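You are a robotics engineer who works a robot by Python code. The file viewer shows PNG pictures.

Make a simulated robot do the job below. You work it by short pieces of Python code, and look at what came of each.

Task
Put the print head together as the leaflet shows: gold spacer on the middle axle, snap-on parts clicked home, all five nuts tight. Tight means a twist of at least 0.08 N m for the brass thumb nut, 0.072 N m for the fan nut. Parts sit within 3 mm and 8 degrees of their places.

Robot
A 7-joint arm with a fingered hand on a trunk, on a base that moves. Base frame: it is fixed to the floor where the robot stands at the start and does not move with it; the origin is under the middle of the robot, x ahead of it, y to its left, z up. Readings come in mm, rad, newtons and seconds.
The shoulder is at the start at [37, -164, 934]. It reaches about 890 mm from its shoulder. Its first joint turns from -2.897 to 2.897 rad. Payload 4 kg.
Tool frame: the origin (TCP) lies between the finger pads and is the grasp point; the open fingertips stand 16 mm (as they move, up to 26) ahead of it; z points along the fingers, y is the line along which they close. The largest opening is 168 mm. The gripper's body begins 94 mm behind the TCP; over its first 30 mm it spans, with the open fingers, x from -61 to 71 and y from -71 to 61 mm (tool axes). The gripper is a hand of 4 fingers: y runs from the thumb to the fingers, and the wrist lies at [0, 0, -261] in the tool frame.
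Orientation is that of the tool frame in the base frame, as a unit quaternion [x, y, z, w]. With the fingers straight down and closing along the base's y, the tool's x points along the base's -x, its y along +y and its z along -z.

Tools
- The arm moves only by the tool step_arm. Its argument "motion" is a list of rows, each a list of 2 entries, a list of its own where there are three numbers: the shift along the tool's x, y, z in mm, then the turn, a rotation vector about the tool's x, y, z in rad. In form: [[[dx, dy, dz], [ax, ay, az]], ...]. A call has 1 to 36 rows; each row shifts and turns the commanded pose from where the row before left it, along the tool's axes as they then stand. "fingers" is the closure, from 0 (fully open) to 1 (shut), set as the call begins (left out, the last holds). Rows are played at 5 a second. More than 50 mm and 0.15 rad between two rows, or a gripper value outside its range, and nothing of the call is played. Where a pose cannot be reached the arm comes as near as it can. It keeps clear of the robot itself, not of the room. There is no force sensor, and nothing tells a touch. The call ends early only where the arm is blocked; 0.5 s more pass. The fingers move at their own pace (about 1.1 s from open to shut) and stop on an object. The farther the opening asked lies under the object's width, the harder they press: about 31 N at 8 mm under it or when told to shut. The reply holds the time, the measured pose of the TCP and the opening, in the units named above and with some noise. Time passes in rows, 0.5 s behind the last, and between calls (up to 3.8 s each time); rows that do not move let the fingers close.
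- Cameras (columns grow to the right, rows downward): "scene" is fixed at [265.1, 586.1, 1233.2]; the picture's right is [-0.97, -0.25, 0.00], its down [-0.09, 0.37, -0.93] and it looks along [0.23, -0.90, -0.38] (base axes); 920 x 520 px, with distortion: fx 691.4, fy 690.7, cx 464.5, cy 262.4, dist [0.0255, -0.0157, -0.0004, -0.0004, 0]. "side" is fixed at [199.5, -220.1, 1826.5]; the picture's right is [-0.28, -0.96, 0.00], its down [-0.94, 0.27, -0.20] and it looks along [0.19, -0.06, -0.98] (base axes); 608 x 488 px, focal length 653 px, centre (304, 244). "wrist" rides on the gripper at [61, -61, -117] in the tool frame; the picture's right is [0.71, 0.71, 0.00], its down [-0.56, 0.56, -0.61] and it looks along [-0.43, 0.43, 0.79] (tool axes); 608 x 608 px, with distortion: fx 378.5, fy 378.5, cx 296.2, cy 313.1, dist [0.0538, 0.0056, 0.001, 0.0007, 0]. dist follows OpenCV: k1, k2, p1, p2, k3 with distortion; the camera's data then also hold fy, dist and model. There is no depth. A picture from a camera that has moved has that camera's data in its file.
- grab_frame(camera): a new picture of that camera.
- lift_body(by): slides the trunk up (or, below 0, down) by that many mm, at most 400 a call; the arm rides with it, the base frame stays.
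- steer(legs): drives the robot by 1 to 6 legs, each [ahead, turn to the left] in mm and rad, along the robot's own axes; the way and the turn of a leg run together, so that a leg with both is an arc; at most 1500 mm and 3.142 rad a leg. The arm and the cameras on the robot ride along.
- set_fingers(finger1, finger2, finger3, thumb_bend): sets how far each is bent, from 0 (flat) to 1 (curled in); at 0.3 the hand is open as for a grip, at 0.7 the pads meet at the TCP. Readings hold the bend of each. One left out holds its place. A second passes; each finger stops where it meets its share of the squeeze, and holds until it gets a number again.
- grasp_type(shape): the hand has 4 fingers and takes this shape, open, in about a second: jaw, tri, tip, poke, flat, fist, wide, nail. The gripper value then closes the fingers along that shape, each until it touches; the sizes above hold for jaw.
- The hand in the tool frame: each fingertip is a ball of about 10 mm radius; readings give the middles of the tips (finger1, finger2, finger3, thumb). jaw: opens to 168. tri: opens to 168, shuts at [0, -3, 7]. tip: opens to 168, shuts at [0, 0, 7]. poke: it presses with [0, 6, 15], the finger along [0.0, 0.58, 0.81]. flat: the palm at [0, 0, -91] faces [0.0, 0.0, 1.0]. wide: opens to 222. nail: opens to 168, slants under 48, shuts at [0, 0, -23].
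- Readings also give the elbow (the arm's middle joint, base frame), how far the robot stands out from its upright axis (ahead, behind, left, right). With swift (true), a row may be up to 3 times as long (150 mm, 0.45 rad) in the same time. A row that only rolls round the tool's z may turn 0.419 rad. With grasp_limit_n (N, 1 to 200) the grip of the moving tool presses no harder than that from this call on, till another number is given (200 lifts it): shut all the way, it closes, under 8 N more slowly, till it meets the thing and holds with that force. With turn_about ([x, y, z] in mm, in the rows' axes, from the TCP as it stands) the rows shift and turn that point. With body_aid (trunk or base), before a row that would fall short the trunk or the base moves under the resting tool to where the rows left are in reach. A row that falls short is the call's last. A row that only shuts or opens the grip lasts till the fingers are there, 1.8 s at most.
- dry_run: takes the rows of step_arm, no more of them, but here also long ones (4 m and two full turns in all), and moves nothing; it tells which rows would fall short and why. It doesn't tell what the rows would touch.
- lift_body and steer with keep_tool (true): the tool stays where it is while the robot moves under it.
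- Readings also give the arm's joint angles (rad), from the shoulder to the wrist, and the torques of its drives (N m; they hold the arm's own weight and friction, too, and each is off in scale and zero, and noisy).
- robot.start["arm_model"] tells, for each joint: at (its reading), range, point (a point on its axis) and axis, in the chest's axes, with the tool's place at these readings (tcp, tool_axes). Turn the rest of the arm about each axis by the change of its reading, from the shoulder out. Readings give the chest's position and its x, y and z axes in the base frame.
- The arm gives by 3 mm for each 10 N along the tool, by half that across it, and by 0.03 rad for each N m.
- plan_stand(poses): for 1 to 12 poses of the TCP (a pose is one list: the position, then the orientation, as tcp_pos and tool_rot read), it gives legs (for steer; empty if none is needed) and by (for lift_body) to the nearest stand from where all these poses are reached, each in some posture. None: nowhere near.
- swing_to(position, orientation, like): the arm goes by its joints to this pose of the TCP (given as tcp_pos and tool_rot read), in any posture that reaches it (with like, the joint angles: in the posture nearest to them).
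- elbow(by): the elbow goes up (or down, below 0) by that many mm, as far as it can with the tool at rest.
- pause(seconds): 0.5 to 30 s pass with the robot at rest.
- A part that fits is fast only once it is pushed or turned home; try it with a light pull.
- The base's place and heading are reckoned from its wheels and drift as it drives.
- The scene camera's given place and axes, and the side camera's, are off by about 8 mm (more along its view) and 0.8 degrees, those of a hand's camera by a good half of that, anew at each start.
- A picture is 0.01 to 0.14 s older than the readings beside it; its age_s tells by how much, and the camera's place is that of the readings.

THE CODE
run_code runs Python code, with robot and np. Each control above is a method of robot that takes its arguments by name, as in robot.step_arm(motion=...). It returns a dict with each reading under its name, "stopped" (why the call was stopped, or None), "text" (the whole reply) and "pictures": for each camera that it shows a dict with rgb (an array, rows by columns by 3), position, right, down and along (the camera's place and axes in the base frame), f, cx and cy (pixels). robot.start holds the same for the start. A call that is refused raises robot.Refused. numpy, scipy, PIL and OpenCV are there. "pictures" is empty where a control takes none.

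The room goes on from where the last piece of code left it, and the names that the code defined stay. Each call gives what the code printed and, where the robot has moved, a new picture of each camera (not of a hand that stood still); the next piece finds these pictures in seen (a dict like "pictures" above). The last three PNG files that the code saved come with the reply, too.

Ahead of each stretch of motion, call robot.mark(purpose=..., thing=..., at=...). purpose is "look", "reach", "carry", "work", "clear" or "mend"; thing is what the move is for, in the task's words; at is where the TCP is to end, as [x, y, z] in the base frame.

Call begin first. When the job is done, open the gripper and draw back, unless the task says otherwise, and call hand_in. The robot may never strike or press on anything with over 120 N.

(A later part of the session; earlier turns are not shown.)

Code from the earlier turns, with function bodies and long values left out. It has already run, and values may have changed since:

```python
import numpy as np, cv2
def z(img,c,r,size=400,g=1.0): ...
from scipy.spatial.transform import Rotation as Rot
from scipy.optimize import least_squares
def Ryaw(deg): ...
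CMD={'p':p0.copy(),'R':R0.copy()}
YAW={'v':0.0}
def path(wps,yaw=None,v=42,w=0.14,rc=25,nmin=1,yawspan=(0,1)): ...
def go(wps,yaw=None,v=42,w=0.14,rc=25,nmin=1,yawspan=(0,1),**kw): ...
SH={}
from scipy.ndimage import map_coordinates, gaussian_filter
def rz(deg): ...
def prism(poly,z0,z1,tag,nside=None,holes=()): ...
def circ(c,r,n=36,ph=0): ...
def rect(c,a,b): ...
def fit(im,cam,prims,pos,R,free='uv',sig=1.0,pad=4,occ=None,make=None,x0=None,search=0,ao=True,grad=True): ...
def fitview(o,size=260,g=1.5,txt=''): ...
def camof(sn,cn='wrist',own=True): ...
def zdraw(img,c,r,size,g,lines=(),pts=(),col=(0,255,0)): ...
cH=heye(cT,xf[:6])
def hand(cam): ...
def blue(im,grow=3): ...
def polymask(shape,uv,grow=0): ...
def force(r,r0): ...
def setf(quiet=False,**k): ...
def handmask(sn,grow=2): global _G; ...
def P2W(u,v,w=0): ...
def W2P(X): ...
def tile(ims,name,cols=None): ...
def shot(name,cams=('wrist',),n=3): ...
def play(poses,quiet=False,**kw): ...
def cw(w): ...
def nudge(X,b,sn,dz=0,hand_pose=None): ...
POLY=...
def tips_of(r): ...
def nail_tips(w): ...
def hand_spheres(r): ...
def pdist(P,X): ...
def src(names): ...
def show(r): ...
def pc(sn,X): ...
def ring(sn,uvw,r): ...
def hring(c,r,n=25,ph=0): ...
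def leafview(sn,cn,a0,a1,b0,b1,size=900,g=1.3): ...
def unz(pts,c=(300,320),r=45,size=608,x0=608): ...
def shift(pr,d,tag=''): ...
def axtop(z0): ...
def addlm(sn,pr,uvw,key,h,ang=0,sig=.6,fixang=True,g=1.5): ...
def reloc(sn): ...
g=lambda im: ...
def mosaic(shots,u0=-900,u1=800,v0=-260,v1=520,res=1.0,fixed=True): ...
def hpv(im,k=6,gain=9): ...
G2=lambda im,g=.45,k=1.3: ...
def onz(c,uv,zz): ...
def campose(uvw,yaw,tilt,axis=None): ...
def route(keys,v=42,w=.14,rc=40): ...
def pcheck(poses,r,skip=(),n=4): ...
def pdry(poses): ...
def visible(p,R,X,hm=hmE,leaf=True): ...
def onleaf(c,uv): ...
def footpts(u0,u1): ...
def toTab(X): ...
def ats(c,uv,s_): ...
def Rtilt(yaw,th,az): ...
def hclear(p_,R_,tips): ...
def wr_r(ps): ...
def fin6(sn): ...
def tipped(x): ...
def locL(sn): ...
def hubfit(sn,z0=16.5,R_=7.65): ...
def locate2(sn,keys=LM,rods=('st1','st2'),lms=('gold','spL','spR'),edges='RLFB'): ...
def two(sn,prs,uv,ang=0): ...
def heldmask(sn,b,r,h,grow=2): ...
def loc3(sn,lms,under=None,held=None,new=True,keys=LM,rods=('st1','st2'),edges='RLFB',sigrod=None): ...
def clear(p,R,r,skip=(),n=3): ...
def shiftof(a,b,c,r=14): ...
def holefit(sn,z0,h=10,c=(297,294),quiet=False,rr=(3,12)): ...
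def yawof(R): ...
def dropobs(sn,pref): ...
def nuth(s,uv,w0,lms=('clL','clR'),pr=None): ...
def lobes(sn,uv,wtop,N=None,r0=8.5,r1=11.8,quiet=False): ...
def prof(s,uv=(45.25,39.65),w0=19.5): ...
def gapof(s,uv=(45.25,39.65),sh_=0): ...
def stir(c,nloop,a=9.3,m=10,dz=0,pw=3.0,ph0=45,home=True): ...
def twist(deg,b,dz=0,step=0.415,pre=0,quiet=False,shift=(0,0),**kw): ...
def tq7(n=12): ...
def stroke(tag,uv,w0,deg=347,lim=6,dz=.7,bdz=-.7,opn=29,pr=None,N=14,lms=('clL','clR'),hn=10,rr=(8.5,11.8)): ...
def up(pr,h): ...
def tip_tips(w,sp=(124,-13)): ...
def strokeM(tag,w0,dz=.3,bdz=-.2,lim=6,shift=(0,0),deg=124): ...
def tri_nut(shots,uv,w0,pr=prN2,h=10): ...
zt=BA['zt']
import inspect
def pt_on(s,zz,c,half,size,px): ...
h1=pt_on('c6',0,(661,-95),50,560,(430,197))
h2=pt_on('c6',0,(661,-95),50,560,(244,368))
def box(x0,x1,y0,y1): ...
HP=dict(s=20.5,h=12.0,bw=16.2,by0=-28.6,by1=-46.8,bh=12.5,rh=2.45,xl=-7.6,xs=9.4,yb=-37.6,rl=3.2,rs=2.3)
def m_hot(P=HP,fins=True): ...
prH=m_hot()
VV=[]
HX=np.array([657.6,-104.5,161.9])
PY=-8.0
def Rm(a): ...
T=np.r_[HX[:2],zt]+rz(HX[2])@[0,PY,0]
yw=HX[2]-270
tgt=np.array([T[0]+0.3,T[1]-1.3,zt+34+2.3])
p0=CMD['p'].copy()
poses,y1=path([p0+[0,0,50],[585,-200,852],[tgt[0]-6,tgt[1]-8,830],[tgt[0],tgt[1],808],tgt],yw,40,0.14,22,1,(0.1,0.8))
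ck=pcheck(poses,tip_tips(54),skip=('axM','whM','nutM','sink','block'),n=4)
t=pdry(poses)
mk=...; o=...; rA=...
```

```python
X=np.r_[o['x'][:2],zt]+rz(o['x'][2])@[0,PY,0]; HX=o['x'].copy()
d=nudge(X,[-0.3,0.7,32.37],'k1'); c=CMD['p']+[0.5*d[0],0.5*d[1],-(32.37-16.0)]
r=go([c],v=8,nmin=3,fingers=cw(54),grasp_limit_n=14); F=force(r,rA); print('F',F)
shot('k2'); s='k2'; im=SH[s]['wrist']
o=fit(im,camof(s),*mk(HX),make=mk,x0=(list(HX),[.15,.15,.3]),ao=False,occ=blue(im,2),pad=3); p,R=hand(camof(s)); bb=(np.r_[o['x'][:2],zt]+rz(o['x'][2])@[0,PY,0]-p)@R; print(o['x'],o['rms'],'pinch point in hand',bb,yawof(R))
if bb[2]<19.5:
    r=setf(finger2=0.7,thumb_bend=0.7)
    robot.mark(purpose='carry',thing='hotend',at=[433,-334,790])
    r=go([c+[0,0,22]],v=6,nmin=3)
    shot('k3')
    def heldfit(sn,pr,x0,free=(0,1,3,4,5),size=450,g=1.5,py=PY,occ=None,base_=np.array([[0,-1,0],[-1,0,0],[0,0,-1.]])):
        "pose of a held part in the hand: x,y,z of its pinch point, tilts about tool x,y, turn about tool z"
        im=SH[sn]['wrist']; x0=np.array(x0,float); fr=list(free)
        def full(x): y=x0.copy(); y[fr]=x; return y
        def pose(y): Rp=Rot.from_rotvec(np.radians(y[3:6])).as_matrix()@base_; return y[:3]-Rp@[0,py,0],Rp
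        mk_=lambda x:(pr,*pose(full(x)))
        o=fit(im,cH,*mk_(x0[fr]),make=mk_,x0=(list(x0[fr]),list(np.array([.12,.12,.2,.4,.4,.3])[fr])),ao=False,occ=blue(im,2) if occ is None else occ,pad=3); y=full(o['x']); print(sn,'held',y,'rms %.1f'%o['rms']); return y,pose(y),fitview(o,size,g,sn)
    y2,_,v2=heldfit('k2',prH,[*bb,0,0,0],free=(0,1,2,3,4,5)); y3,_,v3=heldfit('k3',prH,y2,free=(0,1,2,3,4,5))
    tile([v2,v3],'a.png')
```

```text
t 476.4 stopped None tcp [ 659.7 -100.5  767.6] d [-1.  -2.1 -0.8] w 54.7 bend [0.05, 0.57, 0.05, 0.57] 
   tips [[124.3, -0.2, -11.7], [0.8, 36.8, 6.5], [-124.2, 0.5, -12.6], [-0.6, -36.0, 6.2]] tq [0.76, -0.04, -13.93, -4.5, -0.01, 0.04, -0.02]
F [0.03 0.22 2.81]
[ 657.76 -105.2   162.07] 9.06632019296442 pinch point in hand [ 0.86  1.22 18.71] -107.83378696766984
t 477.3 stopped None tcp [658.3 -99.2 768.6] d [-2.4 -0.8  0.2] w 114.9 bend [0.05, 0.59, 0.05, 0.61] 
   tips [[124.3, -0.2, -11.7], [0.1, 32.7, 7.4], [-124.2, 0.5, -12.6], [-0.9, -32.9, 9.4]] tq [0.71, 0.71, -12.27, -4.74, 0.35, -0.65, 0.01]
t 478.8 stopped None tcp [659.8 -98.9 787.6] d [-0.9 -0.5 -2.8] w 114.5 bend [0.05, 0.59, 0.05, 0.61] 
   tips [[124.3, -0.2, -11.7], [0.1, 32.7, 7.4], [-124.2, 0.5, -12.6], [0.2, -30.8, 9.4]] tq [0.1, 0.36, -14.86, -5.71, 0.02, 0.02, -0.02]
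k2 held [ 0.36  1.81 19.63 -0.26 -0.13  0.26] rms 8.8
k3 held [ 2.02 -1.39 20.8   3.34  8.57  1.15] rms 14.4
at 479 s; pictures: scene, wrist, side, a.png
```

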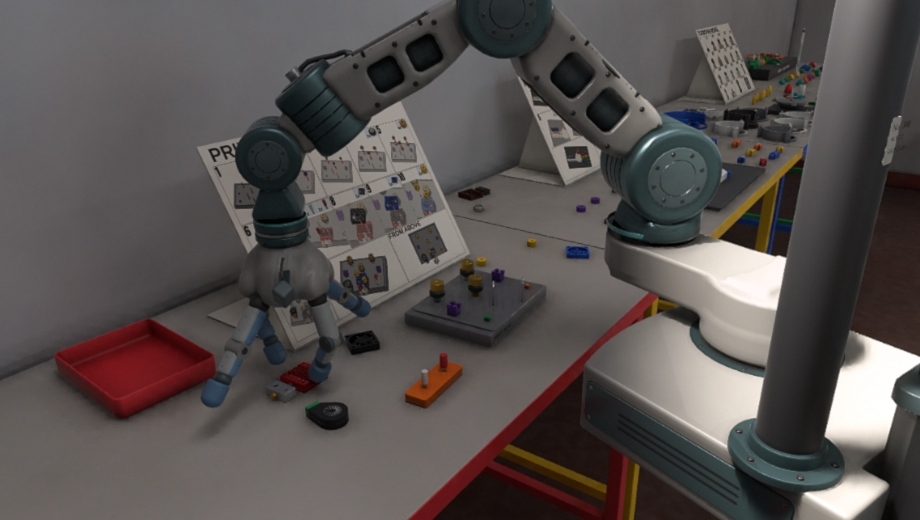

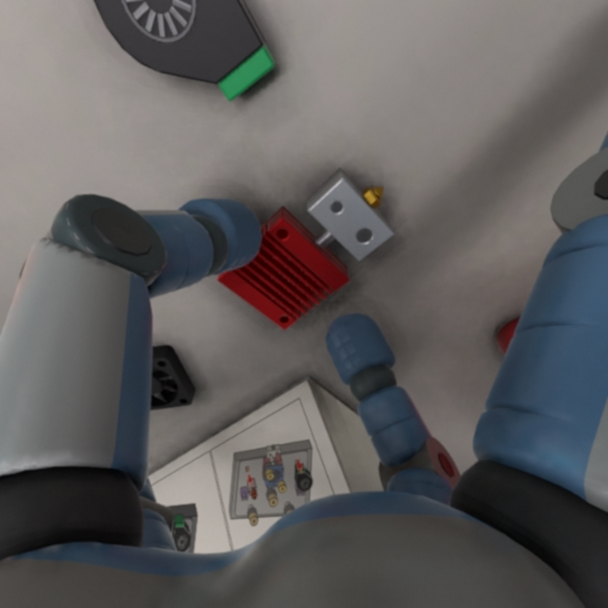

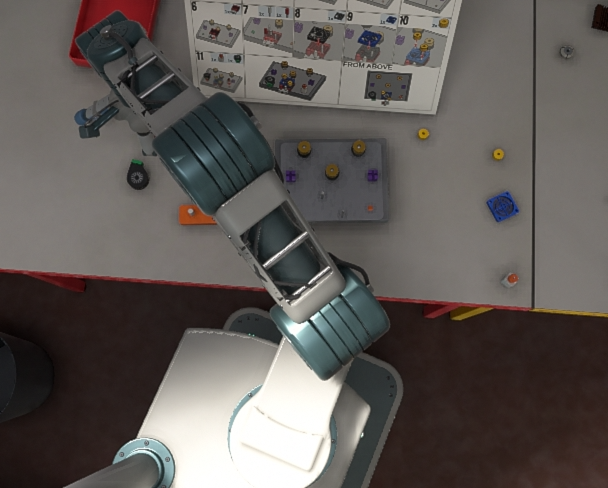

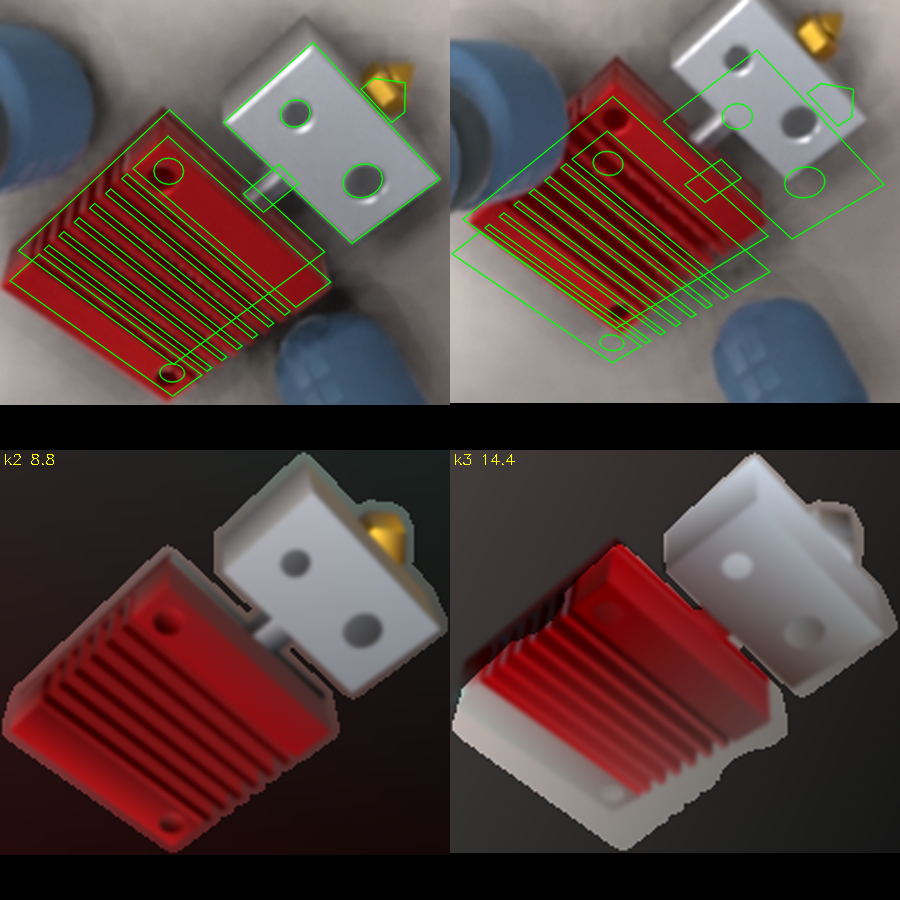

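```python
robot.mark(purpose='mend',thing='hotend',at=[660,-97,767])
s='k3'; im=SH[s]['wrist']; o=fit(im,camof(s),*mk(HX),make=mk,x0=(list(HX),[.15,.15,.3]),ao=False,occ=blue(im,2),pad=3,search=2); p,R=hand(camof(s)); bb=(np.r_[o['x'][:2],zt]+rz(o['x'][2])@[0,PY,0]-p)@R; print(o['x'],o['rms'],bb)
c=CMD['p']+[0,0,-22.8]
r=play([(CMD['p'].copy(),CMD['R'])]+path([c],yw,8,.14)[0],fingers=cw(54),grasp_limit_n=14); F=force(r,rA); print('F',F)
shot('k4'); s='k4'; im=SH[s]['wrist']
o=fit(im,camof(s),*mk(HX),make=mk,x0=(list(HX),[.15,.15,.3]),ao=False,occ=blue(im,2),pad=3); p,R=hand(camof(s)); bb=(np.r_[o['x'][:2],zt]+rz(o['x'][2])@[0,PY,0]-p)@R; print(o['x'],o['rms'],'pinch point in hand',bb,yawof(R))
if bb[2]<19.5 and abs(bb[1])<3:
    robot.mark(purpose='carry',thing='hotend',at=[433,-334,790]); Rr=CMD['R']; c=c+[0,0,min(2,max(0,F[2]/4))]
    r=play([(c,Rr)]*2+[(c+[0,0,h],Rr) for h in (3,9,16,22,25)],fingers=1.0,grasp_limit_n=14)
    shot('k5'); y2,_,v2=heldfit('k4',prH,[*bb,0,0,0],free=(0,1,2,3,4,5)); y3,_,v3=heldfit('k5',prH,y2,free=(0,1,2,3,4,5))
    tile([v2[:420],v3[:420]],'a.png')
```

```text
[ 659.02 -104.8   161.86] 10.534795399995048 [ 1.15  1.11 38.6 ]
t 480.3 stopped None tcp [659.4 -99.3 766.8] d [-1.3 -0.9 -0.8] w 54.4 bend [0.05, 0.57, 0.05, 0.57] 
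   tips [[124.3, -0.2, -11.7], [0.0, 36.7, 6.2], [-124.2, 0.5, -12.6], [-0.1, -36.1, 5.3]] tq [0.33, 0.04, -12.89, -4.58, -0.13, -0.37, 0.0]
F [-1.76 -0.64  6.19]
[ 658.09 -103.92  161.84] 9.11360063999792 pinch point in hand [ 1.1   0.59 17.54] -107.87229440277684
t 482.2 stopped None tcp [661.5 -99.6 792.1] d [ 0.8 -1.2 -2. ] w 39.4 bend [0.18, 0.61, 0.18, 0.61] 
   tips [[108.0, -0.4, -0.3], [-0.1, 28.2, 6.6], [-107.3, 0.2, -0.2], [0.4, -26.6, 6.3]] tq [0.29, 0.22, -14.85, -5.8, 0.07, -0.02, -0.02]
k4 held [ 0.61  1.01 18.89  0.6   0.55  0.59] rms 8.8
k5 held [-0.01  0.18 19.38  1.67 -0.79  1.08] rms 9.3
at 482 s; pictures: scene, wrist, side, a.png
```

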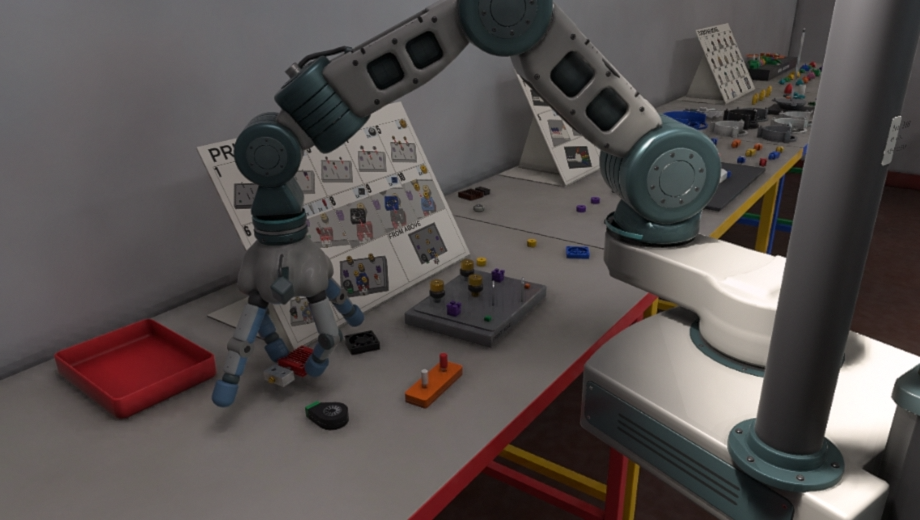

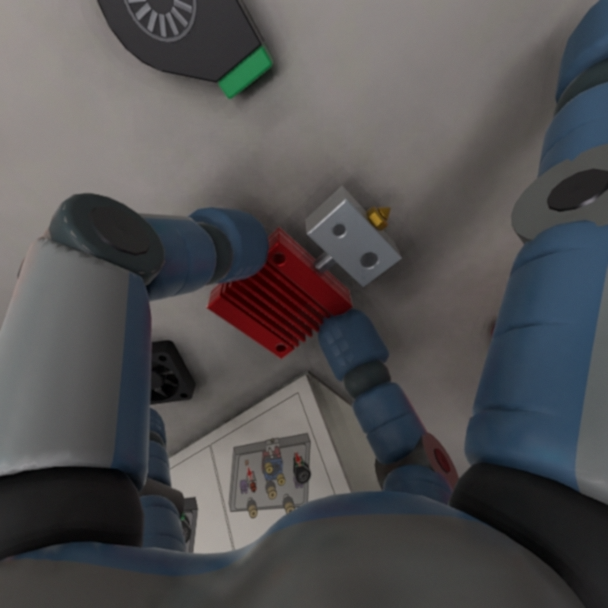

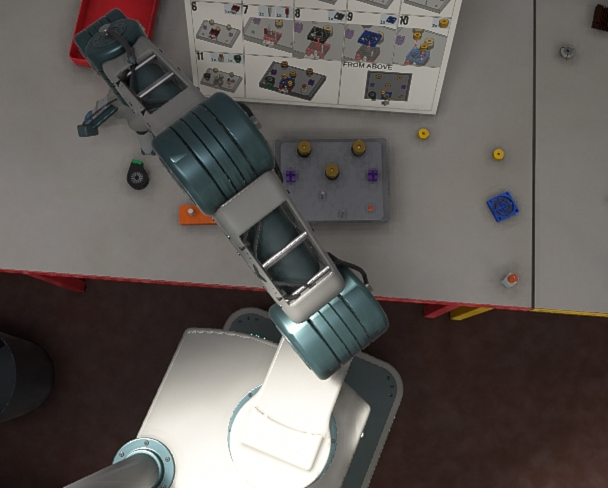

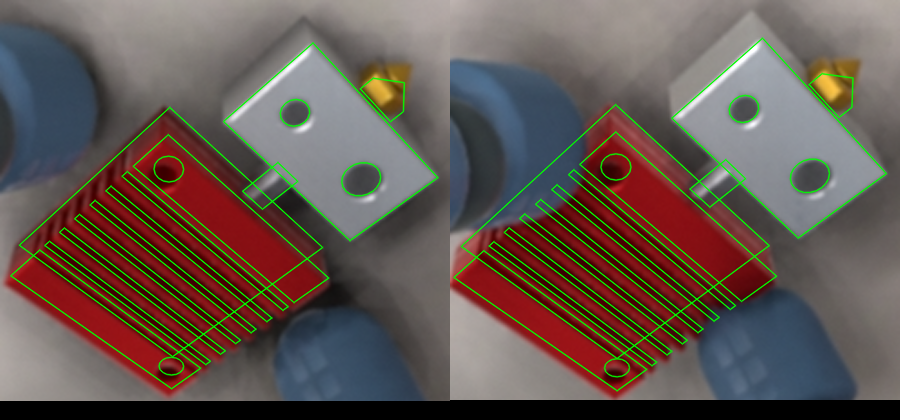

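```python
keys=['s','h','bw','by0','by1','bh','xl','xs','yb','rl','rs','rh']
def m_hot(P=HP,fins=True):
    s,h=P['s'],P['h']; bz=P.get('bz',0); bb_=P.get('bar',8.3)
    pr=[prism(box(-s,s,-s,s),0,2.5,'base'),prism(box(-s,s,s-bb_,s),2.5,h,'barB',holes=[circ((-16,16),P['rh'],16)]),prism(box(-s,s,-s,-s+bb_),2.5,h,'barF',holes=[circ((16,-16),P['rh'],16)])]
    if fins: pr+=[prism(box(-s,s,y-.65,y+.65),2.5,h,'fin') for y in (np.arange(6)-2.5)*P.get('fp',4.05)]
    pr+=[prism(box(-P['bw'],P['bw'],P['by1'],P['by0']),bz,P['bh'],'blk',holes=[circ((P['xl'],P['yb']),P['rl'],20),circ((P['xs'],P['yb']),P['rs'],16)]),prism(box(-2.2,2.2,P['by0'],-s),3.8,8.2,'brk'),prism(np.array([[-4,P['by1']],[-4,P['by1']-3.5],[0,P['by1']-8],[4,P['by1']-3.5],[4,P['by1']]]),2.5,8.5,'noz')]
    return pr
keys=['s','h','bw','by0','by1','bh','xl','xs','yb','bar','fp']; P0=dict(HP,bar=8.3,fp=4.05,by0=-29.4,by1=-47.6,yb=-38.4); res=[]; VV=[]
import time; t0=time.time()
for s in ('k1','k4'):
    im=SH[s]['wrist']; o=fit(im,camof(s),m_hot(P0),np.r_[HX[:2],zt],rz(HX[2]),make=lambda x:(m_hot(P0),[x[0],x[1],zt],rz(x[2])),x0=(list(HX),[.15,.15,.3]),ao=False,occ=blue(im,2),pad=3)
    mk2=lambda x:(m_hot(dict(P0,**dict(zip(keys,x[3:])))),[x[0],x[1],zt],rz(x[2])); xs=list(o['x'])+[P0[k] for k in keys]
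    o=fit(im,camof(s),*mk2(xs),make=mk2,x0=(xs,[.12,.12,.3]+[.12]*10+[.04]),ao=False,occ=blue(im,2),pad=3); print(s,o['x'][:3],dict(zip(keys,o['x'][3:].round(2).tolist())),o['rms'],time.time()-t0); res.append(o['x']); VV.append(fitview(o,700,1.8,s)[:660])
tile(VV,'a.png')
```

```text
k1 [ 659.34 -105.2   161.83] {'s': 20.85, 'h': 11.77, 'bw': 16.26, 'by0': -30.01, 'by1': -47.63, 'bh': 11.43, 'xl': -7.94, 'xs': 9.12, 'yb': -38.91, 'bar': 8.57, 'fp': 4.08} 7.722755295373443 44.882954597473145
k4 [ 657.8  -105.39  161.74] {'s': 20.75, 'h': 12.21, 'bw': 16.22, 'by0': -29.84, 'by1': -47.43, 'bh': 11.7, 'xl': -7.9, 'xs': 9.17, 'yb': -38.73, 'bar': 8.53, 'fp': 4.06} 7.7897452527765845 96.2808129787445
at 482 s; pictures: a.png
```

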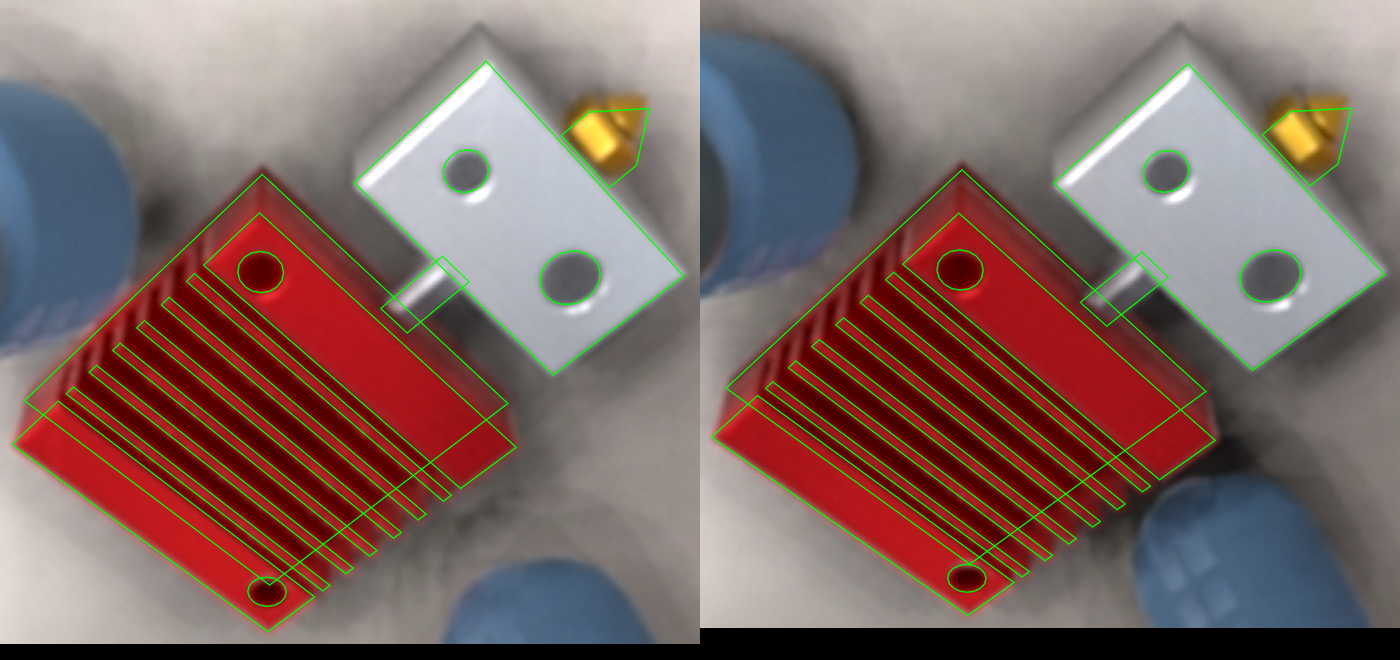

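```python
HP=dict(P0,s=20.8,h=12.0,bw=16.25,by0=-29.9,by1=-47.5,bh=11.7,xl=-7.9,xs=9.12,yb=-38.75,bar=8.55,fp=4.07); prH=m_hot(HP)
y2,_,v2=heldfit('k4',prH,[1,.6,17.6,0,0,0],free=(0,1,2,3,4,5)); y3,_,v3=heldfit('k5',prH,y2,free=(0,1,2,3,4,5))
ST={'st1':(-16,-39.3),'st2':(16,-71.3)}; VV=[]
ss=('j5','j9','j21','j21g','j22g','j24')
for k,uv in ST.items():
    for s in ss:
        c=camof(s); q=c.proj(P2W(*uv,30)); VV.append(zdraw(SH[s]['wrist'],q,42,300,1.3,[ring(s,(*uv,0),1.9),ring(s,(*uv,43),1.9)]))
tile(VV,'a.png',6); tile([v2[:420],v3[:420]],'b.png')
```

```text
k4 held [ 0.24  1.41 20.17  0.05  3.75  0.04] rms 9.7
k5 held [-0.88  1.1  21.28  0.4   2.13  0.5 ] rms 9.6
at 482 s; pictures: a.png, b.png
```

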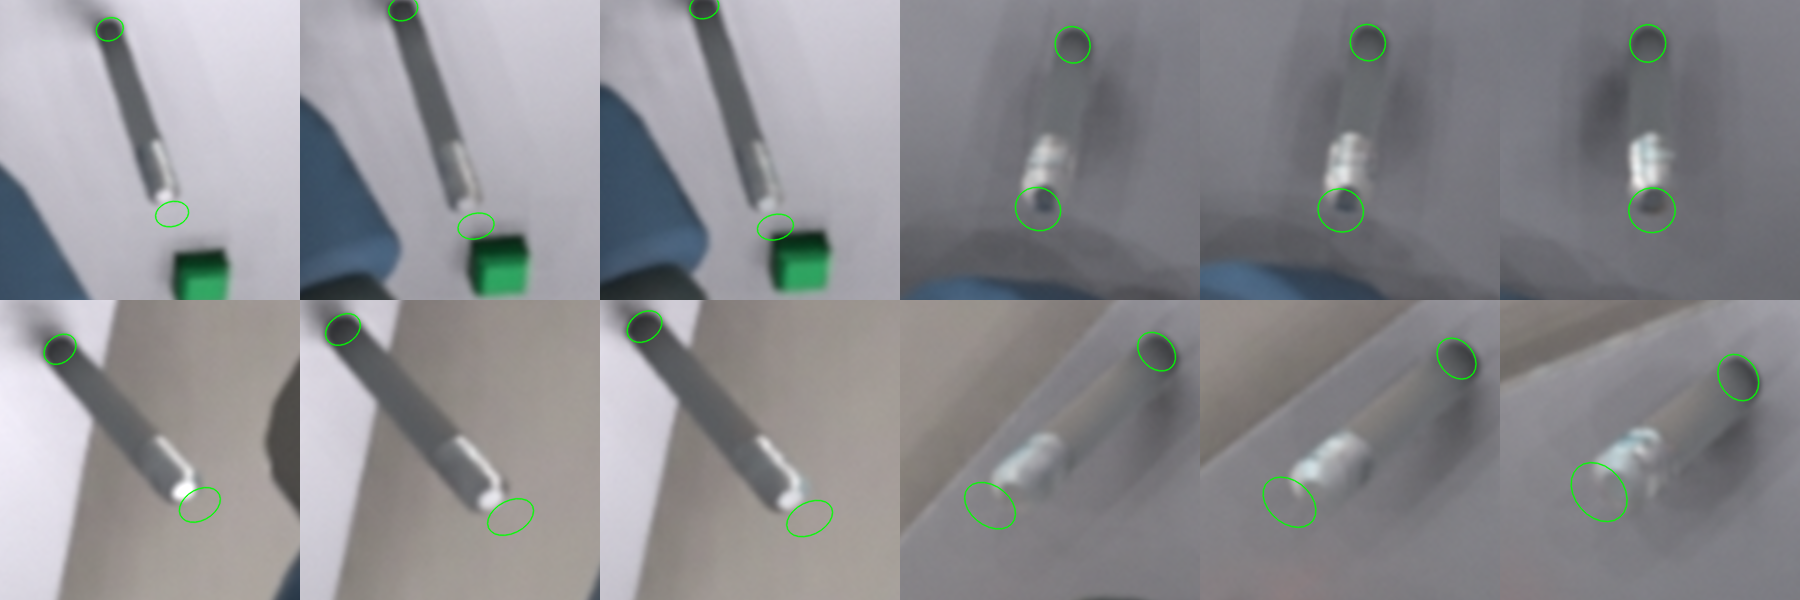

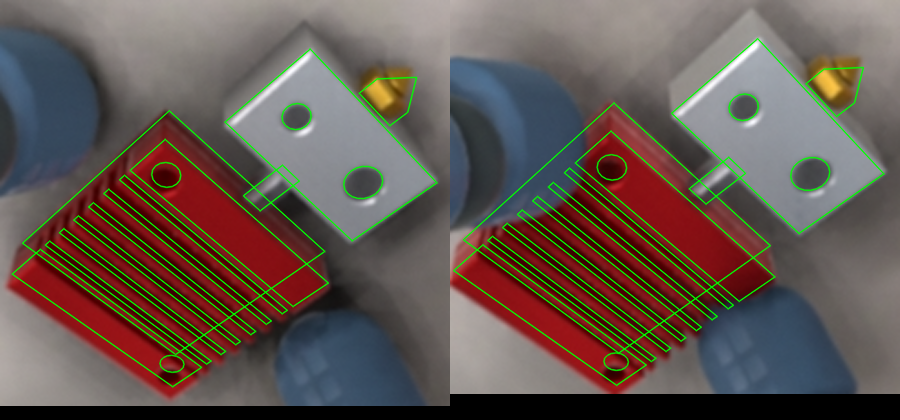

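```python
p,R=hand(camof('k4')); xk=res[1]; bb=(np.r_[xk[:2],zt]+rz(xk[2])@[0,PY,0]-p)@R; print(bb,xk[2]-270-yawof(R),R[:2,2])
y2,_,v2=heldfit('k4',prH,[*bb,0,0,0.4],free=(0,1,5)); y2,_,v2=heldfit('k4',prH,y2,free=(0,1,2,3,4,5))
y3,_,v3=heldfit('k5',prH,y2+[-1,-.5,0.5,0,0,0.5],free=(0,1,5)); y3,_,v3=heldfit('k5',prH,y3,free=(0,1,2,3,4,5),size=600)
tile([v2[:420],v3[:560]],'a.png')
```

```text
[-0.38  0.77 17.55] -0.38530998983208065 [-0.   -0.01]
k4 held [-0.54  0.88 17.55  0.    0.    0.34] rms 8.0
k4 held [-0.27  0.63 17.3   0.17  0.72  0.28] rms 7.9
k5 held [-0.65  0.08 17.8   0.17  0.72  0.04] rms 9.2
k5 held [-0.31 -0.43 17.07  0.87  0.32  0.4 ] rms 9.1
at 482 s; pictures: a.png
```

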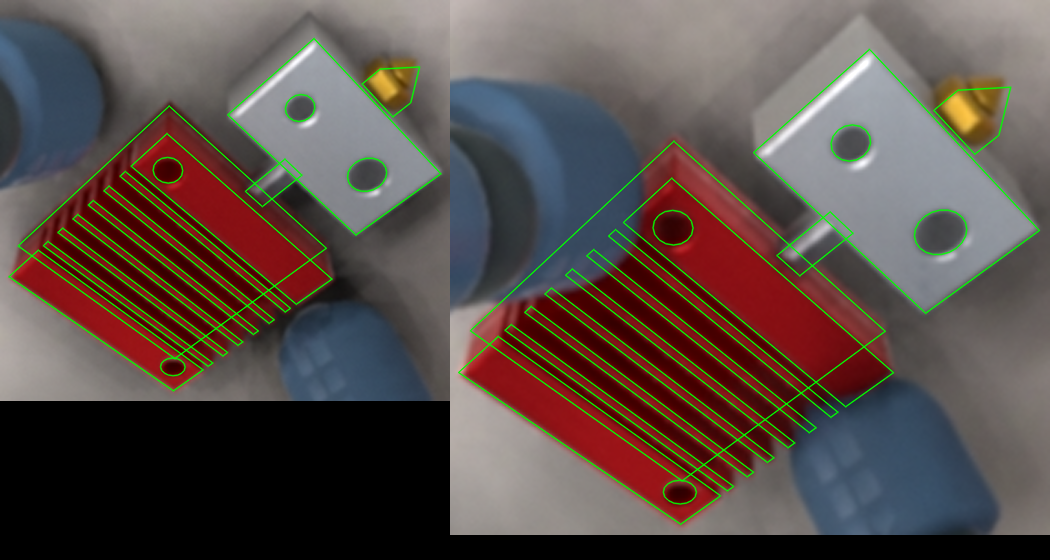

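```python
POLY.pop('sink',None); POLY.pop('block',None)
yH=y3.copy(); CS=(0,-55.3)
def heldpose(y,py=PY,base_=np.array([[0,-1,0],[-1,0,0],[0,0,-1.]])): Rp=Rot.from_rotvec(np.radians(y[3:6])).as_matrix()@base_; return y[:3]-Rp@[0,py,0],Rp
yw=-15.1; cp,Rp=heldpose(yH); tgt=P2W(*CS,43.5)-Ryaw(yw)@cp-np.array([-0.8,0.8,-1.5]); p0=CMD['p'].copy()
poses,y1=path([p0+[-12,-10,40],[540,-230,858],tgt+[14,14,24],tgt+[0,0,12],tgt],yw,30,0.13,16,1,(0.05,0.85)); print(tgt,len(poses),pcheck(poses,tip_tips(37,(103,3)),n=5))
t=pdry(poses+[(tgt+[0,0,-43],Ryaw(yw))]); print(t)
def holes(sn,y,pts=((-16,16,0),(16,-16,0)),py=PY):
    p,R=hand(camof(sn)); cp,Rp=heldpose(y,py); Q=np.array([W2P(p+R@(cp+Rp@np.array(q,float))) for q in pts]); e=Q[:,:2]-np.array([ST['st1'],ST['st2']]); dd=Q[1]-Q[0]
    ang=np.degrees(np.arctan2(dd[1],dd[0]))+45; print(sn,'hole bottoms',Q.round(2).tolist(),'err',e.round(2).tolist(),'turn %.2f'%ang); return Q,e,ang
def partmask(sn,pr,y,py=PY,grow=2):
    cp,Rp=heldpose(y,py); m=np.zeros((608,608),bool)
    for q in pr:
        P3=np.array([[a,b,zz] for a,b in q['poly'] for zz in (q['z0'],q['z1'])]); m|=polymask((608,608,3),cH.proj(P3@Rp.T+cp),grow)
    return m
if t.startswith('every'):
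    r=play(poses); YAW['v']=yw; rA=r; print(r['joint angles'])
    shot('k6'); yH,_,v=heldfit('k6',prH,yH,free=(0,1,2,3,4,5))
    p,R,V=loc3('k6',('nutR','nutL','nutM','clR','clL'),None,None,new=False,rods=())
    Q,e,ang=holes('k6',yH); tile([v[:420]]+V,'a.png')
```

```text
[ 433.77 -333.96  835.12] 18 [(4.4, 'st2'), (15.9, 'st1'), (23.7, 'fan'), (30.4, 'nutM'), (36.9, 'blower')]
every row is in reach
t 486.4 stopped None tcp [ 431.9 -335.3  834.1] d [-1.9 -1.3 -1. ] w 39.5 bend [0.27, 0.61, 0.27, 0.6] 
   tips [[97.6, -0.2, 5.0], [-0.1, 28.2, 6.6], [-97.9, 0.3, 5.6], [0.4, -26.6, 6.3]] tq [0.79, 0.46, -8.02, -5.39, -0.02, -0.11, -0.02]
[0.714, -1.377, 0.082, 2.271, 0.007, 0.794, -1.339]
k6 held [-1.74  0.36 18.64  2.79 -2.91  1.19] rms 8.5
Traceback (most recent call last):
  File "code252", line 18, in <module>
    p,R,V=loc3('k6',('nutR','nutL','nutM','clR','clL'),None,None,new=False,rods=())
          ~~~~^^^^^^^^^^^^^^^^^^^^^^^^^^^^^^^^^^^^^^^^^^^^^^^^^^^^^^^^^^^^^^^^^^^^^
  File "code165", line 7, in loc3
    p,R,V=locate(sn,list(keys),list(rods),edges=edges,new=new); c=camof(sn); hm=handmask(sn,0)
          ~~~~~~^^^^^^^^^^^^^^^^^^^^^^^^^^^^^^^^^^^^^^^^^^^^^^
TypeError: unsupported operand type(s) for /: 'float' and 'dict'
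at 486 s; pictures: scene, wrist, side
```

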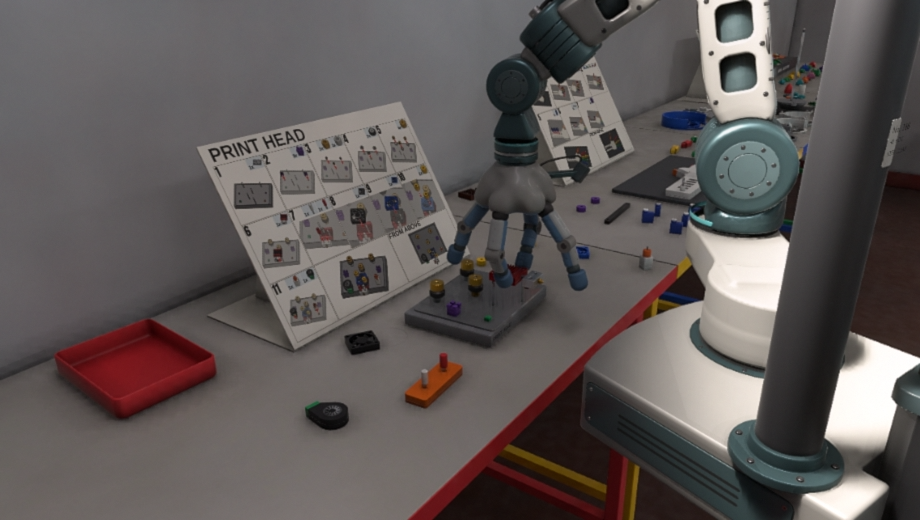

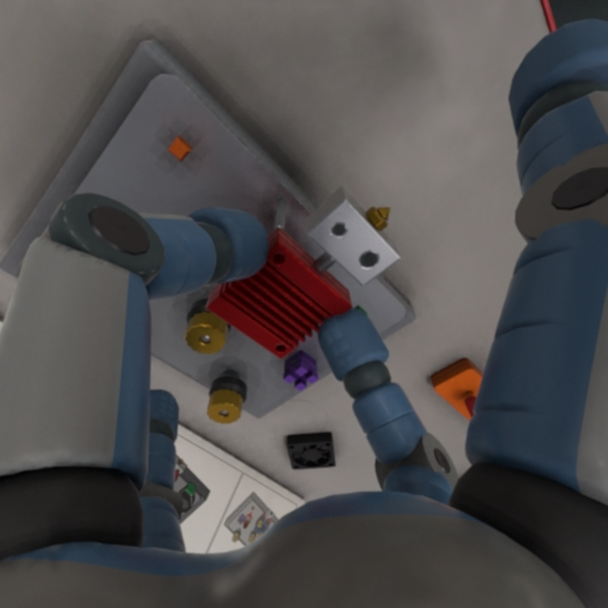

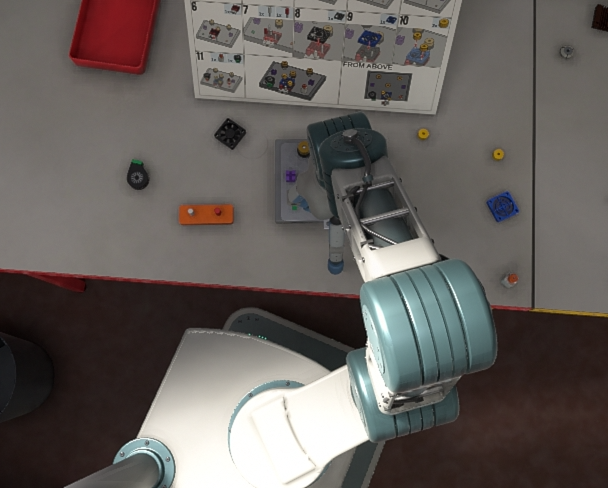

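```python
import types,dis
def names(co):
    s=set(co.co_names)
    for c in co.co_consts:
        if isinstance(c,types.CodeType): s|=names(c)
    return s
G=globals(); mine={'HP','P0','ST','PH','CS','PY','HX','XOB','UM','UL','box','up','prof','holes','lobes','stir','twist','stroke','keys','res','Rm','Hc','time','io','prC','Y','T','X','F','V'}
for k,f in list(G.items()):
    if isinstance(f,types.FunctionType):
        u=names(f.__code__)&mine
        u-={'T'}
        if u: print(k,f.__code__.co_filename,u)
```

```text
bundle <string> {'ST', 'HP'}
pnp <string> {'ST'}
clip_in code48 {'prC'}
clear code175 {'XOB'}
loc3 code165 {'io'}
gapof code208 {'prof'}
stroke code213 {'PH', 'io', 'lobes', 'twist'}
strokeM code237 {'io', 'UM', 'PH', 'twist', 'lobes'}
tri_nut code240 {'io'}
m_hot code249 {'box'}
mk2 code249 {'P0', 'keys'}
holes code252 {'ST'}
at 486 s; pictures: none, as the robot has not moved
```

```python
import linecache,re
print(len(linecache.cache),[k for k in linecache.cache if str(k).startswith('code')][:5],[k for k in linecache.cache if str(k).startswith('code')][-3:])
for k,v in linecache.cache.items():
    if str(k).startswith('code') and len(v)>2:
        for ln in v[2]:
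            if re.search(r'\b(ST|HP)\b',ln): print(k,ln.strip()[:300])
for k,v in list(G.items()):
    if isinstance(v,str) and re.search(r'\bST\b',v) and len(v)>50:
        for ln in v.split('\n'):
            if re.search(r'\b(ST|HP)\b',ln): print('str',k,ln.strip()[:300])
```

```text
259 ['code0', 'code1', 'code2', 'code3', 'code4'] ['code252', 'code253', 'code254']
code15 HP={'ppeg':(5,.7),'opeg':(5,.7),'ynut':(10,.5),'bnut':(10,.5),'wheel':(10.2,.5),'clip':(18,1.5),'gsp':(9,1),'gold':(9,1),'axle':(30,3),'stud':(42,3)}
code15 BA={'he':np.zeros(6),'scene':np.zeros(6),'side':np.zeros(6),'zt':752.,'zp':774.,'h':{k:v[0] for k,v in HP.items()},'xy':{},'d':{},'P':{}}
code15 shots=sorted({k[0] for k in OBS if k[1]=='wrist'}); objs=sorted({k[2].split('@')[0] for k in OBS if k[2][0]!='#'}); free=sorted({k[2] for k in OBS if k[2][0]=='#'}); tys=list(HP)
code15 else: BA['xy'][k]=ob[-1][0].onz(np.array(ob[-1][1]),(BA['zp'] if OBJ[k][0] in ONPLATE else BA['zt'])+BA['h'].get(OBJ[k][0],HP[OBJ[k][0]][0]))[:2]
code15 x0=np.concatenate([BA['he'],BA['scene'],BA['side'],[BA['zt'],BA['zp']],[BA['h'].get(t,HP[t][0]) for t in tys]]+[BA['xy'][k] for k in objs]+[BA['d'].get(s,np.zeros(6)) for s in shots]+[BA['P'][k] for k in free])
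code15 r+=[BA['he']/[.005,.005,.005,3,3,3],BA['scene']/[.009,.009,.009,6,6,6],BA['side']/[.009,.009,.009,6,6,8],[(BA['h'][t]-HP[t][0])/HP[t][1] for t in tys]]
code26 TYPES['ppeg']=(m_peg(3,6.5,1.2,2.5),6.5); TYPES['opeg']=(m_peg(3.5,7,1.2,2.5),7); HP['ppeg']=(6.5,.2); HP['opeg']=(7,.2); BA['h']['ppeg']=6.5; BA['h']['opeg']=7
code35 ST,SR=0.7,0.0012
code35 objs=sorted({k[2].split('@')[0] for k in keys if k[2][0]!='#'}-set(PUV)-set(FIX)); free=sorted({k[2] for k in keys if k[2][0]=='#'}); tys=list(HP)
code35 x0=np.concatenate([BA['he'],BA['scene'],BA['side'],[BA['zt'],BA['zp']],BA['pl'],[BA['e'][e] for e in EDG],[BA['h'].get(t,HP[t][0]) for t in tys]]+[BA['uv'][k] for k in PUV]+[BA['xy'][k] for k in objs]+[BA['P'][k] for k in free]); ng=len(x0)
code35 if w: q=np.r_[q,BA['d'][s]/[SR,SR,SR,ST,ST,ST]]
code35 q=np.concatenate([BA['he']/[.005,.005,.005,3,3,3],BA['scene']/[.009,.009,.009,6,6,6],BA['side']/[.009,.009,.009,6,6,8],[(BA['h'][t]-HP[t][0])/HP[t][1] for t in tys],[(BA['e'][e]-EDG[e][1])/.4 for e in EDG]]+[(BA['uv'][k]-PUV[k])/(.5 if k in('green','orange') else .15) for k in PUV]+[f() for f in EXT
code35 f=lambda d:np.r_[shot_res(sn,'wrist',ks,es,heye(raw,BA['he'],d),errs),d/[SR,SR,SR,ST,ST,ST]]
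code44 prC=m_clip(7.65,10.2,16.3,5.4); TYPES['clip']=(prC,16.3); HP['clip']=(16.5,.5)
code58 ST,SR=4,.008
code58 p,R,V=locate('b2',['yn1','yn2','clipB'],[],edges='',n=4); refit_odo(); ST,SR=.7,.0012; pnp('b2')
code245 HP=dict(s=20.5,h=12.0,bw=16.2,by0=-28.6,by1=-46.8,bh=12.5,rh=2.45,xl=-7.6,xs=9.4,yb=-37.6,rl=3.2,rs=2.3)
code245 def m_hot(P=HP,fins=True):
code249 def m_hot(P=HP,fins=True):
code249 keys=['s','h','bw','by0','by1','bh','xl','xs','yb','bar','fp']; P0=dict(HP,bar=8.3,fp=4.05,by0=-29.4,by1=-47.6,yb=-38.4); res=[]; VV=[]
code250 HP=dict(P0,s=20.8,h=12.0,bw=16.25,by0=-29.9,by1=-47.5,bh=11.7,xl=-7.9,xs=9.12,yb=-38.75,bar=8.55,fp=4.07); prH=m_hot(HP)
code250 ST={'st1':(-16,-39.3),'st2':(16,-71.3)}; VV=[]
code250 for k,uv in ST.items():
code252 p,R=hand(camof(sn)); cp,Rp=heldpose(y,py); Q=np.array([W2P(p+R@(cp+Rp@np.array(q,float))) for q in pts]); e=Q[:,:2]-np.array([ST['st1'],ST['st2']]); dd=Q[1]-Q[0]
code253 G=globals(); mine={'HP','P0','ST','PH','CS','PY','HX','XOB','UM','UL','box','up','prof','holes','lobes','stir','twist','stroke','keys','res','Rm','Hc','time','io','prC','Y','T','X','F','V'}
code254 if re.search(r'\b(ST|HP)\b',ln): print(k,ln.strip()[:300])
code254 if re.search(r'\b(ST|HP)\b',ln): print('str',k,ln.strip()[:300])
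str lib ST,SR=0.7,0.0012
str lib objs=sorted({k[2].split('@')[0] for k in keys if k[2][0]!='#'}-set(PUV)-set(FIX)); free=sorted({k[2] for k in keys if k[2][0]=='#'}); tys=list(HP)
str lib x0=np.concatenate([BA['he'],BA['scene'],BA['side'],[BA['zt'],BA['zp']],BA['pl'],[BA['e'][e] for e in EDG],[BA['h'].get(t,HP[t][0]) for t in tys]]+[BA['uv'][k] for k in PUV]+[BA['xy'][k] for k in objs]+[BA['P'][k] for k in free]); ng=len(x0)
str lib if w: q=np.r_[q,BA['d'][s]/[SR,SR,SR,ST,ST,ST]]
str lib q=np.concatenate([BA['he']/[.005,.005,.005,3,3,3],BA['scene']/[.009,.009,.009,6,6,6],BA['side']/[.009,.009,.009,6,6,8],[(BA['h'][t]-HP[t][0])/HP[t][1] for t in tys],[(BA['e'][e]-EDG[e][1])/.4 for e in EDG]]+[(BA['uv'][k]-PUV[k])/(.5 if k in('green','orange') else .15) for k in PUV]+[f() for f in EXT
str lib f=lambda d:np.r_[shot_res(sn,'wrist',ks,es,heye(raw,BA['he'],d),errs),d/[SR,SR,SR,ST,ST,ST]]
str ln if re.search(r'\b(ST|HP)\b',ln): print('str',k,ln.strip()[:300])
at 486 s; pictures: none, as the robot has not moved
```

```python
STUD=dict(ST); HOT=dict(HP); ST,SR=0.7,0.0012
HP={'ppeg':(6.5,.2),'opeg':(7,.2),'ynut':(10,.5),'bnut':(10,.5),'wheel':(10.2,.5),'clip':(16.5,.5),'gsp':(9,1),'gold':(9,1),'axle':(30,3),'stud':(42,3)}
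USED=set()
for k,f in list(G.items()):
    if isinstance(f,types.FunctionType): USED|={n for n in names(f.__code__) if n in G and not callable(G[n]) and not isinstance(G[n],types.ModuleType)}
print(sorted(USED))
def holes(sn,y,pts=((-16,16,0),(16,-16,0)),py=PY):
    p,R=hand(camof(sn)); cp,Rp=heldpose(y,py); Q=np.array([W2P(p+R@(cp+Rp@np.array(q,float))) for q in pts]); e=Q[:,:2]-np.array([STUD['st1'],STUD['st2']]); dd=Q[1]-Q[0]
    ang=np.degrees(np.arctan2(dd[1],dd[0]))+45; print(sn,'hole bottoms',Q.round(2).tolist(),'err',e.round(2).tolist(),'turn %.2f'%ang); return Q,e,ang
p,R,V=loc3('k6',('nutL','nutM','clL'),None,None,new=False,rods=(),keys=['orange'])
Q,e,ang=holes('k6',yH); holes('k6',y3)
yq,_,v=heldfit('k6',prH,y3,free=(0,1,2,3,4,5),size=600,g=1.8)
A_=SH['k5']['wrist']; B_=SH['k6']['wrist']
tile([v[:560],z(A_,(305,270),105,560,1.8),z(B_,(305,270),105,560,1.8)],'a.png'); tile(V+[zdraw(B_,(280,225),35,300,1.5,[ring('k6',(*STUD['st2'],0),1.9),ring('k6',(*STUD['st2'],15),1.9)])],'b.png')
```

```text
['AM', 'BA', 'CAM0', 'CAMOFF', 'CMD', 'DIRS', 'E', 'EDG', 'EOBS', 'EU', 'EXTRA', 'EZ', 'FIX', 'FL', 'G2P', 'HP', 'LEAF', 'LM', 'LMS', 'LOG', 'MINVIS', 'OBJ', 'OBS', 'OBST', 'ODO', 'OFF', 'P0', 'PH', 'POLY', 'PUV', 'R', 'R0', 'RT', 'RTC', 'SH', 'SIG', 'SR', 'ST', 'T', 'TT', 'TYPES', 'UM', 'XOB', 'YAW', '_G', 'az', 'b', 'bT', 'c9', 'cH', 'cHf', 'cT', 'c_', 'keys', 'lean', 'n_', 'prC', 'prGA', 'prH', 'prN', 'prN2', 'prS', 'prSA', 'r_', 'robot', 't', 'u_', 'x', 'xf', 'zt']
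k6 hand [ 432.13 -333.27  832.83] off [-1.64  0.69 -2.28] tilt [-5. -5.] {'orange': [-0.3, -0.5], 'axL@12': [-0.2, -0.4], 'axM@12': [0.6, -0.4], 'purpL': [0.1, 0.7]}
k6 hole bottoms [[-16.21, -38.63, 41.47], [15.6, -70.82, 41.67]] err [[-0.21, 0.67], [-0.4, 0.48]] turn -0.34
k6 hole bottoms [[-15.71, -40.26, 42.21], [16.53, -72.0, 43.18]] err [[0.29, -0.96], [0.53, -0.7]] turn 0.45
k6 held [-1.74  0.36 18.64  2.79 -2.91  1.19] rms 8.5
at 486 s; pictures: a.png, b.png
```

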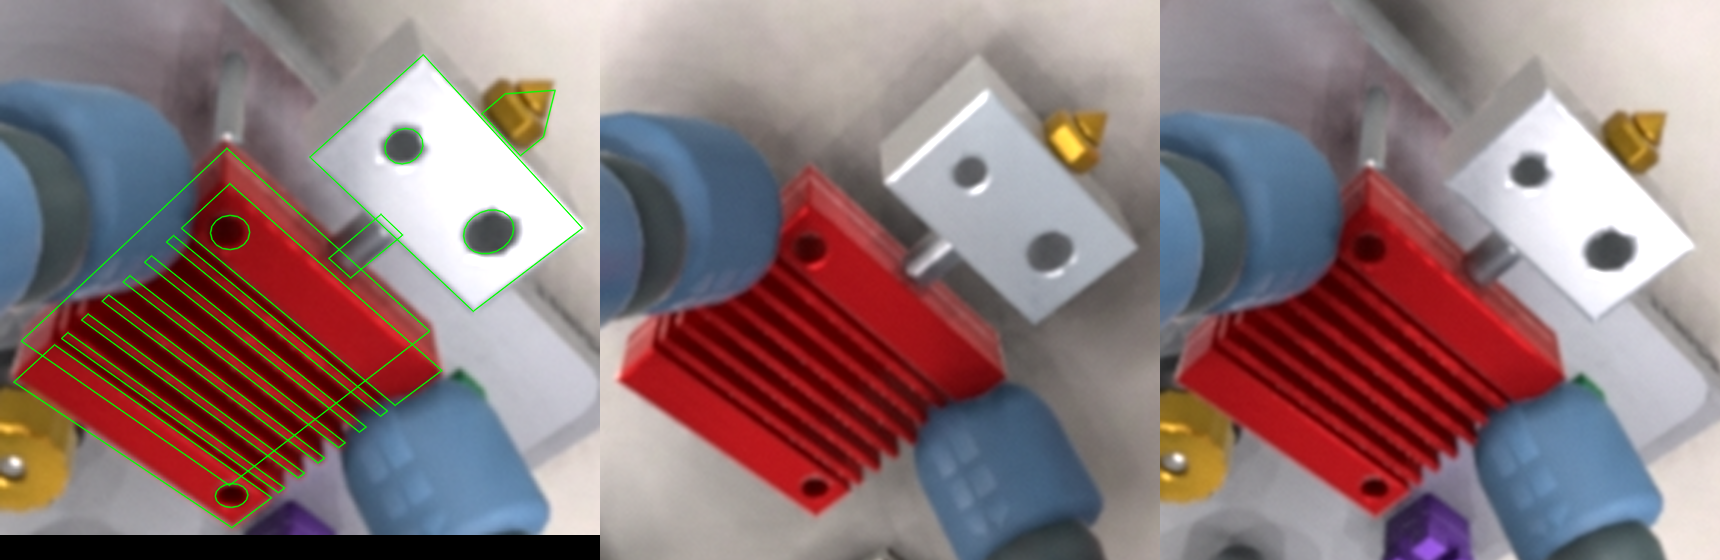

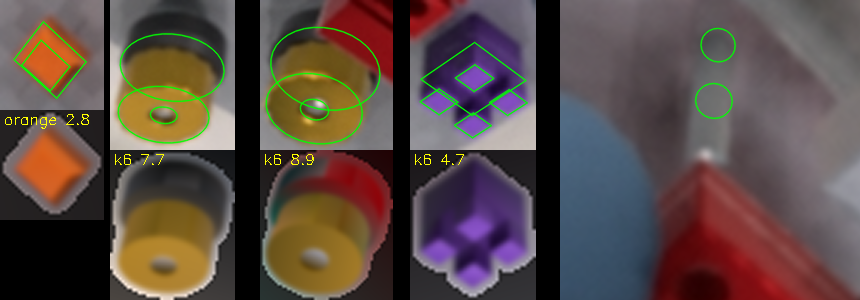

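```python
def track(a,b,ca,cb=None,r=7):
    "shift of a patch between two wrist pictures; each colour may change linearly"
    A=SH[a]['wrist']['f32']; B=SH[b]['wrist']['f32']; cb=ca if cb is None else cb
    yy,xx=np.mgrid[-r:r+1,-r:r+1]; wt=np.exp(-(xx**2+yy**2)/(2*(r*.6)**2)).ravel(); ok=~blue(SH[a]['wrist'],1)[np.round(yy+ca[1]).astype(int),np.round(xx+ca[0]).astype(int)].ravel()&~blue(SH[b]['wrist'],1)[np.round(yy+cb[1]).astype(int),np.round(xx+cb[0]).astype(int)].ravel(); wt=wt*ok
    Ta=np.stack([map_coordinates(A[...,k],[yy+ca[1],xx+ca[0]],order=3).ravel() for k in range(3)]+[np.ones(wt.size)],1)
    def f(x):
        Tb=np.stack([map_coordinates(B[...,k],[yy+cb[1]+x[1],xx+cb[0]+x[0]],order=1).ravel() for k in range(3)],1)
        co=np.linalg.lstsq(Ta*wt[:,None],Tb*wt[:,None],rcond=None)[0]; return ((Ta@co-Tb)*wt[:,None]).ravel()
    so=least_squares(f,[0.01,0.01],diff_step=None,x_scale=1,jac=lambda x:np.stack([(f(x+e)-f(x-e))/.4 for e in np.eye(2)*.2],1)); return np.array(cb)+so.x
def retrack(a,ya,b,yb,pts,py=PY,prior=(3,3,2,3,3,3),r=7):
    def pr_(y): cp,Rp=heldpose(y,py); return cH.proj(np.array(pts,float)@Rp.T+cp)
    qa=pr_(ya); y=np.array(yb,float)
    for it in range(2):
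        qb=np.array([track(a,b,u,v,r) for u,v in zip(qa,pr_(y))])
        so=least_squares(lambda x:np.r_[((pr_(x)-qb)/.25).ravel(),(x-ya)/prior],y,loss='soft_l1'); y=so.x
    print(b,'pose',y,'sd',np.sqrt(np.diag(np.linalg.inv(so.jac.T@so.jac))),'res',np.linalg.norm(pr_(y)-qb,axis=1).round(1)); return y
s_=20.8; ptsH=[(16,-16,12),(-16,16,12),(s_,s_,12),(-s_,s_,12),(s_,-s_,12),(s_,-s_,0),(9.12,-38.75,11.7),(-7.9,-38.75,11.7),(16.25,-29.9,11.7),(16.25,-47.5,11.7),(-16.25,-47.5,11.7),(-16.25,-29.9,11.7),(0,-52,7)]
p,R=hand(camof('k4')); Rp=R.T@rz(xk[2]); y4=np.r_[bb,np.degrees(Rot.from_matrix(Rp@np.array([[0,-1,0],[-1,0,0],[0,0,-1.]]).T).as_rotvec())]; print(y4)
y5=retrack('k4',y4,'k5',y3,ptsH); y6=retrack('k5',y5,'k6',y5,ptsH)
holes('k6',y5); Q,e,ang=holes('k6',y6)
```

```text
[-0.38  0.77 17.55  0.12  0.37  0.38]
k5 pose [-0.76 -0.15 17.55  0.95 -0.68  0.59] sd [0.1  0.13 0.2  0.22 0.18 0.09] res [0.4 0.  0.8 0.1 0.6 0.1 0.1 0.  0.2 0.2 0.1 0.1 0.2]
k6 pose [-0.56 -0.41 17.21  1.41 -0.33  0.52] sd [0.09 0.12 0.17 0.26 0.21 0.11] res [0.2 0.2 0.  0.8 1.7 0.3 0.6 0.2 1.3 0.  0.1 6.7 0.2]
k6 hole bottoms [[-15.93, -39.76, 42.12], [16.22, -71.61, 42.57]] err [[0.07, -0.46], [0.22, -0.31]] turn 0.26
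k6 hole bottoms [[-15.68, -39.97, 42.19], [16.49, -71.78, 43.1]] err [[0.32, -0.67], [0.49, -0.48]] turn 0.32
at 486 s; pictures: none, as the robot has not moved
```

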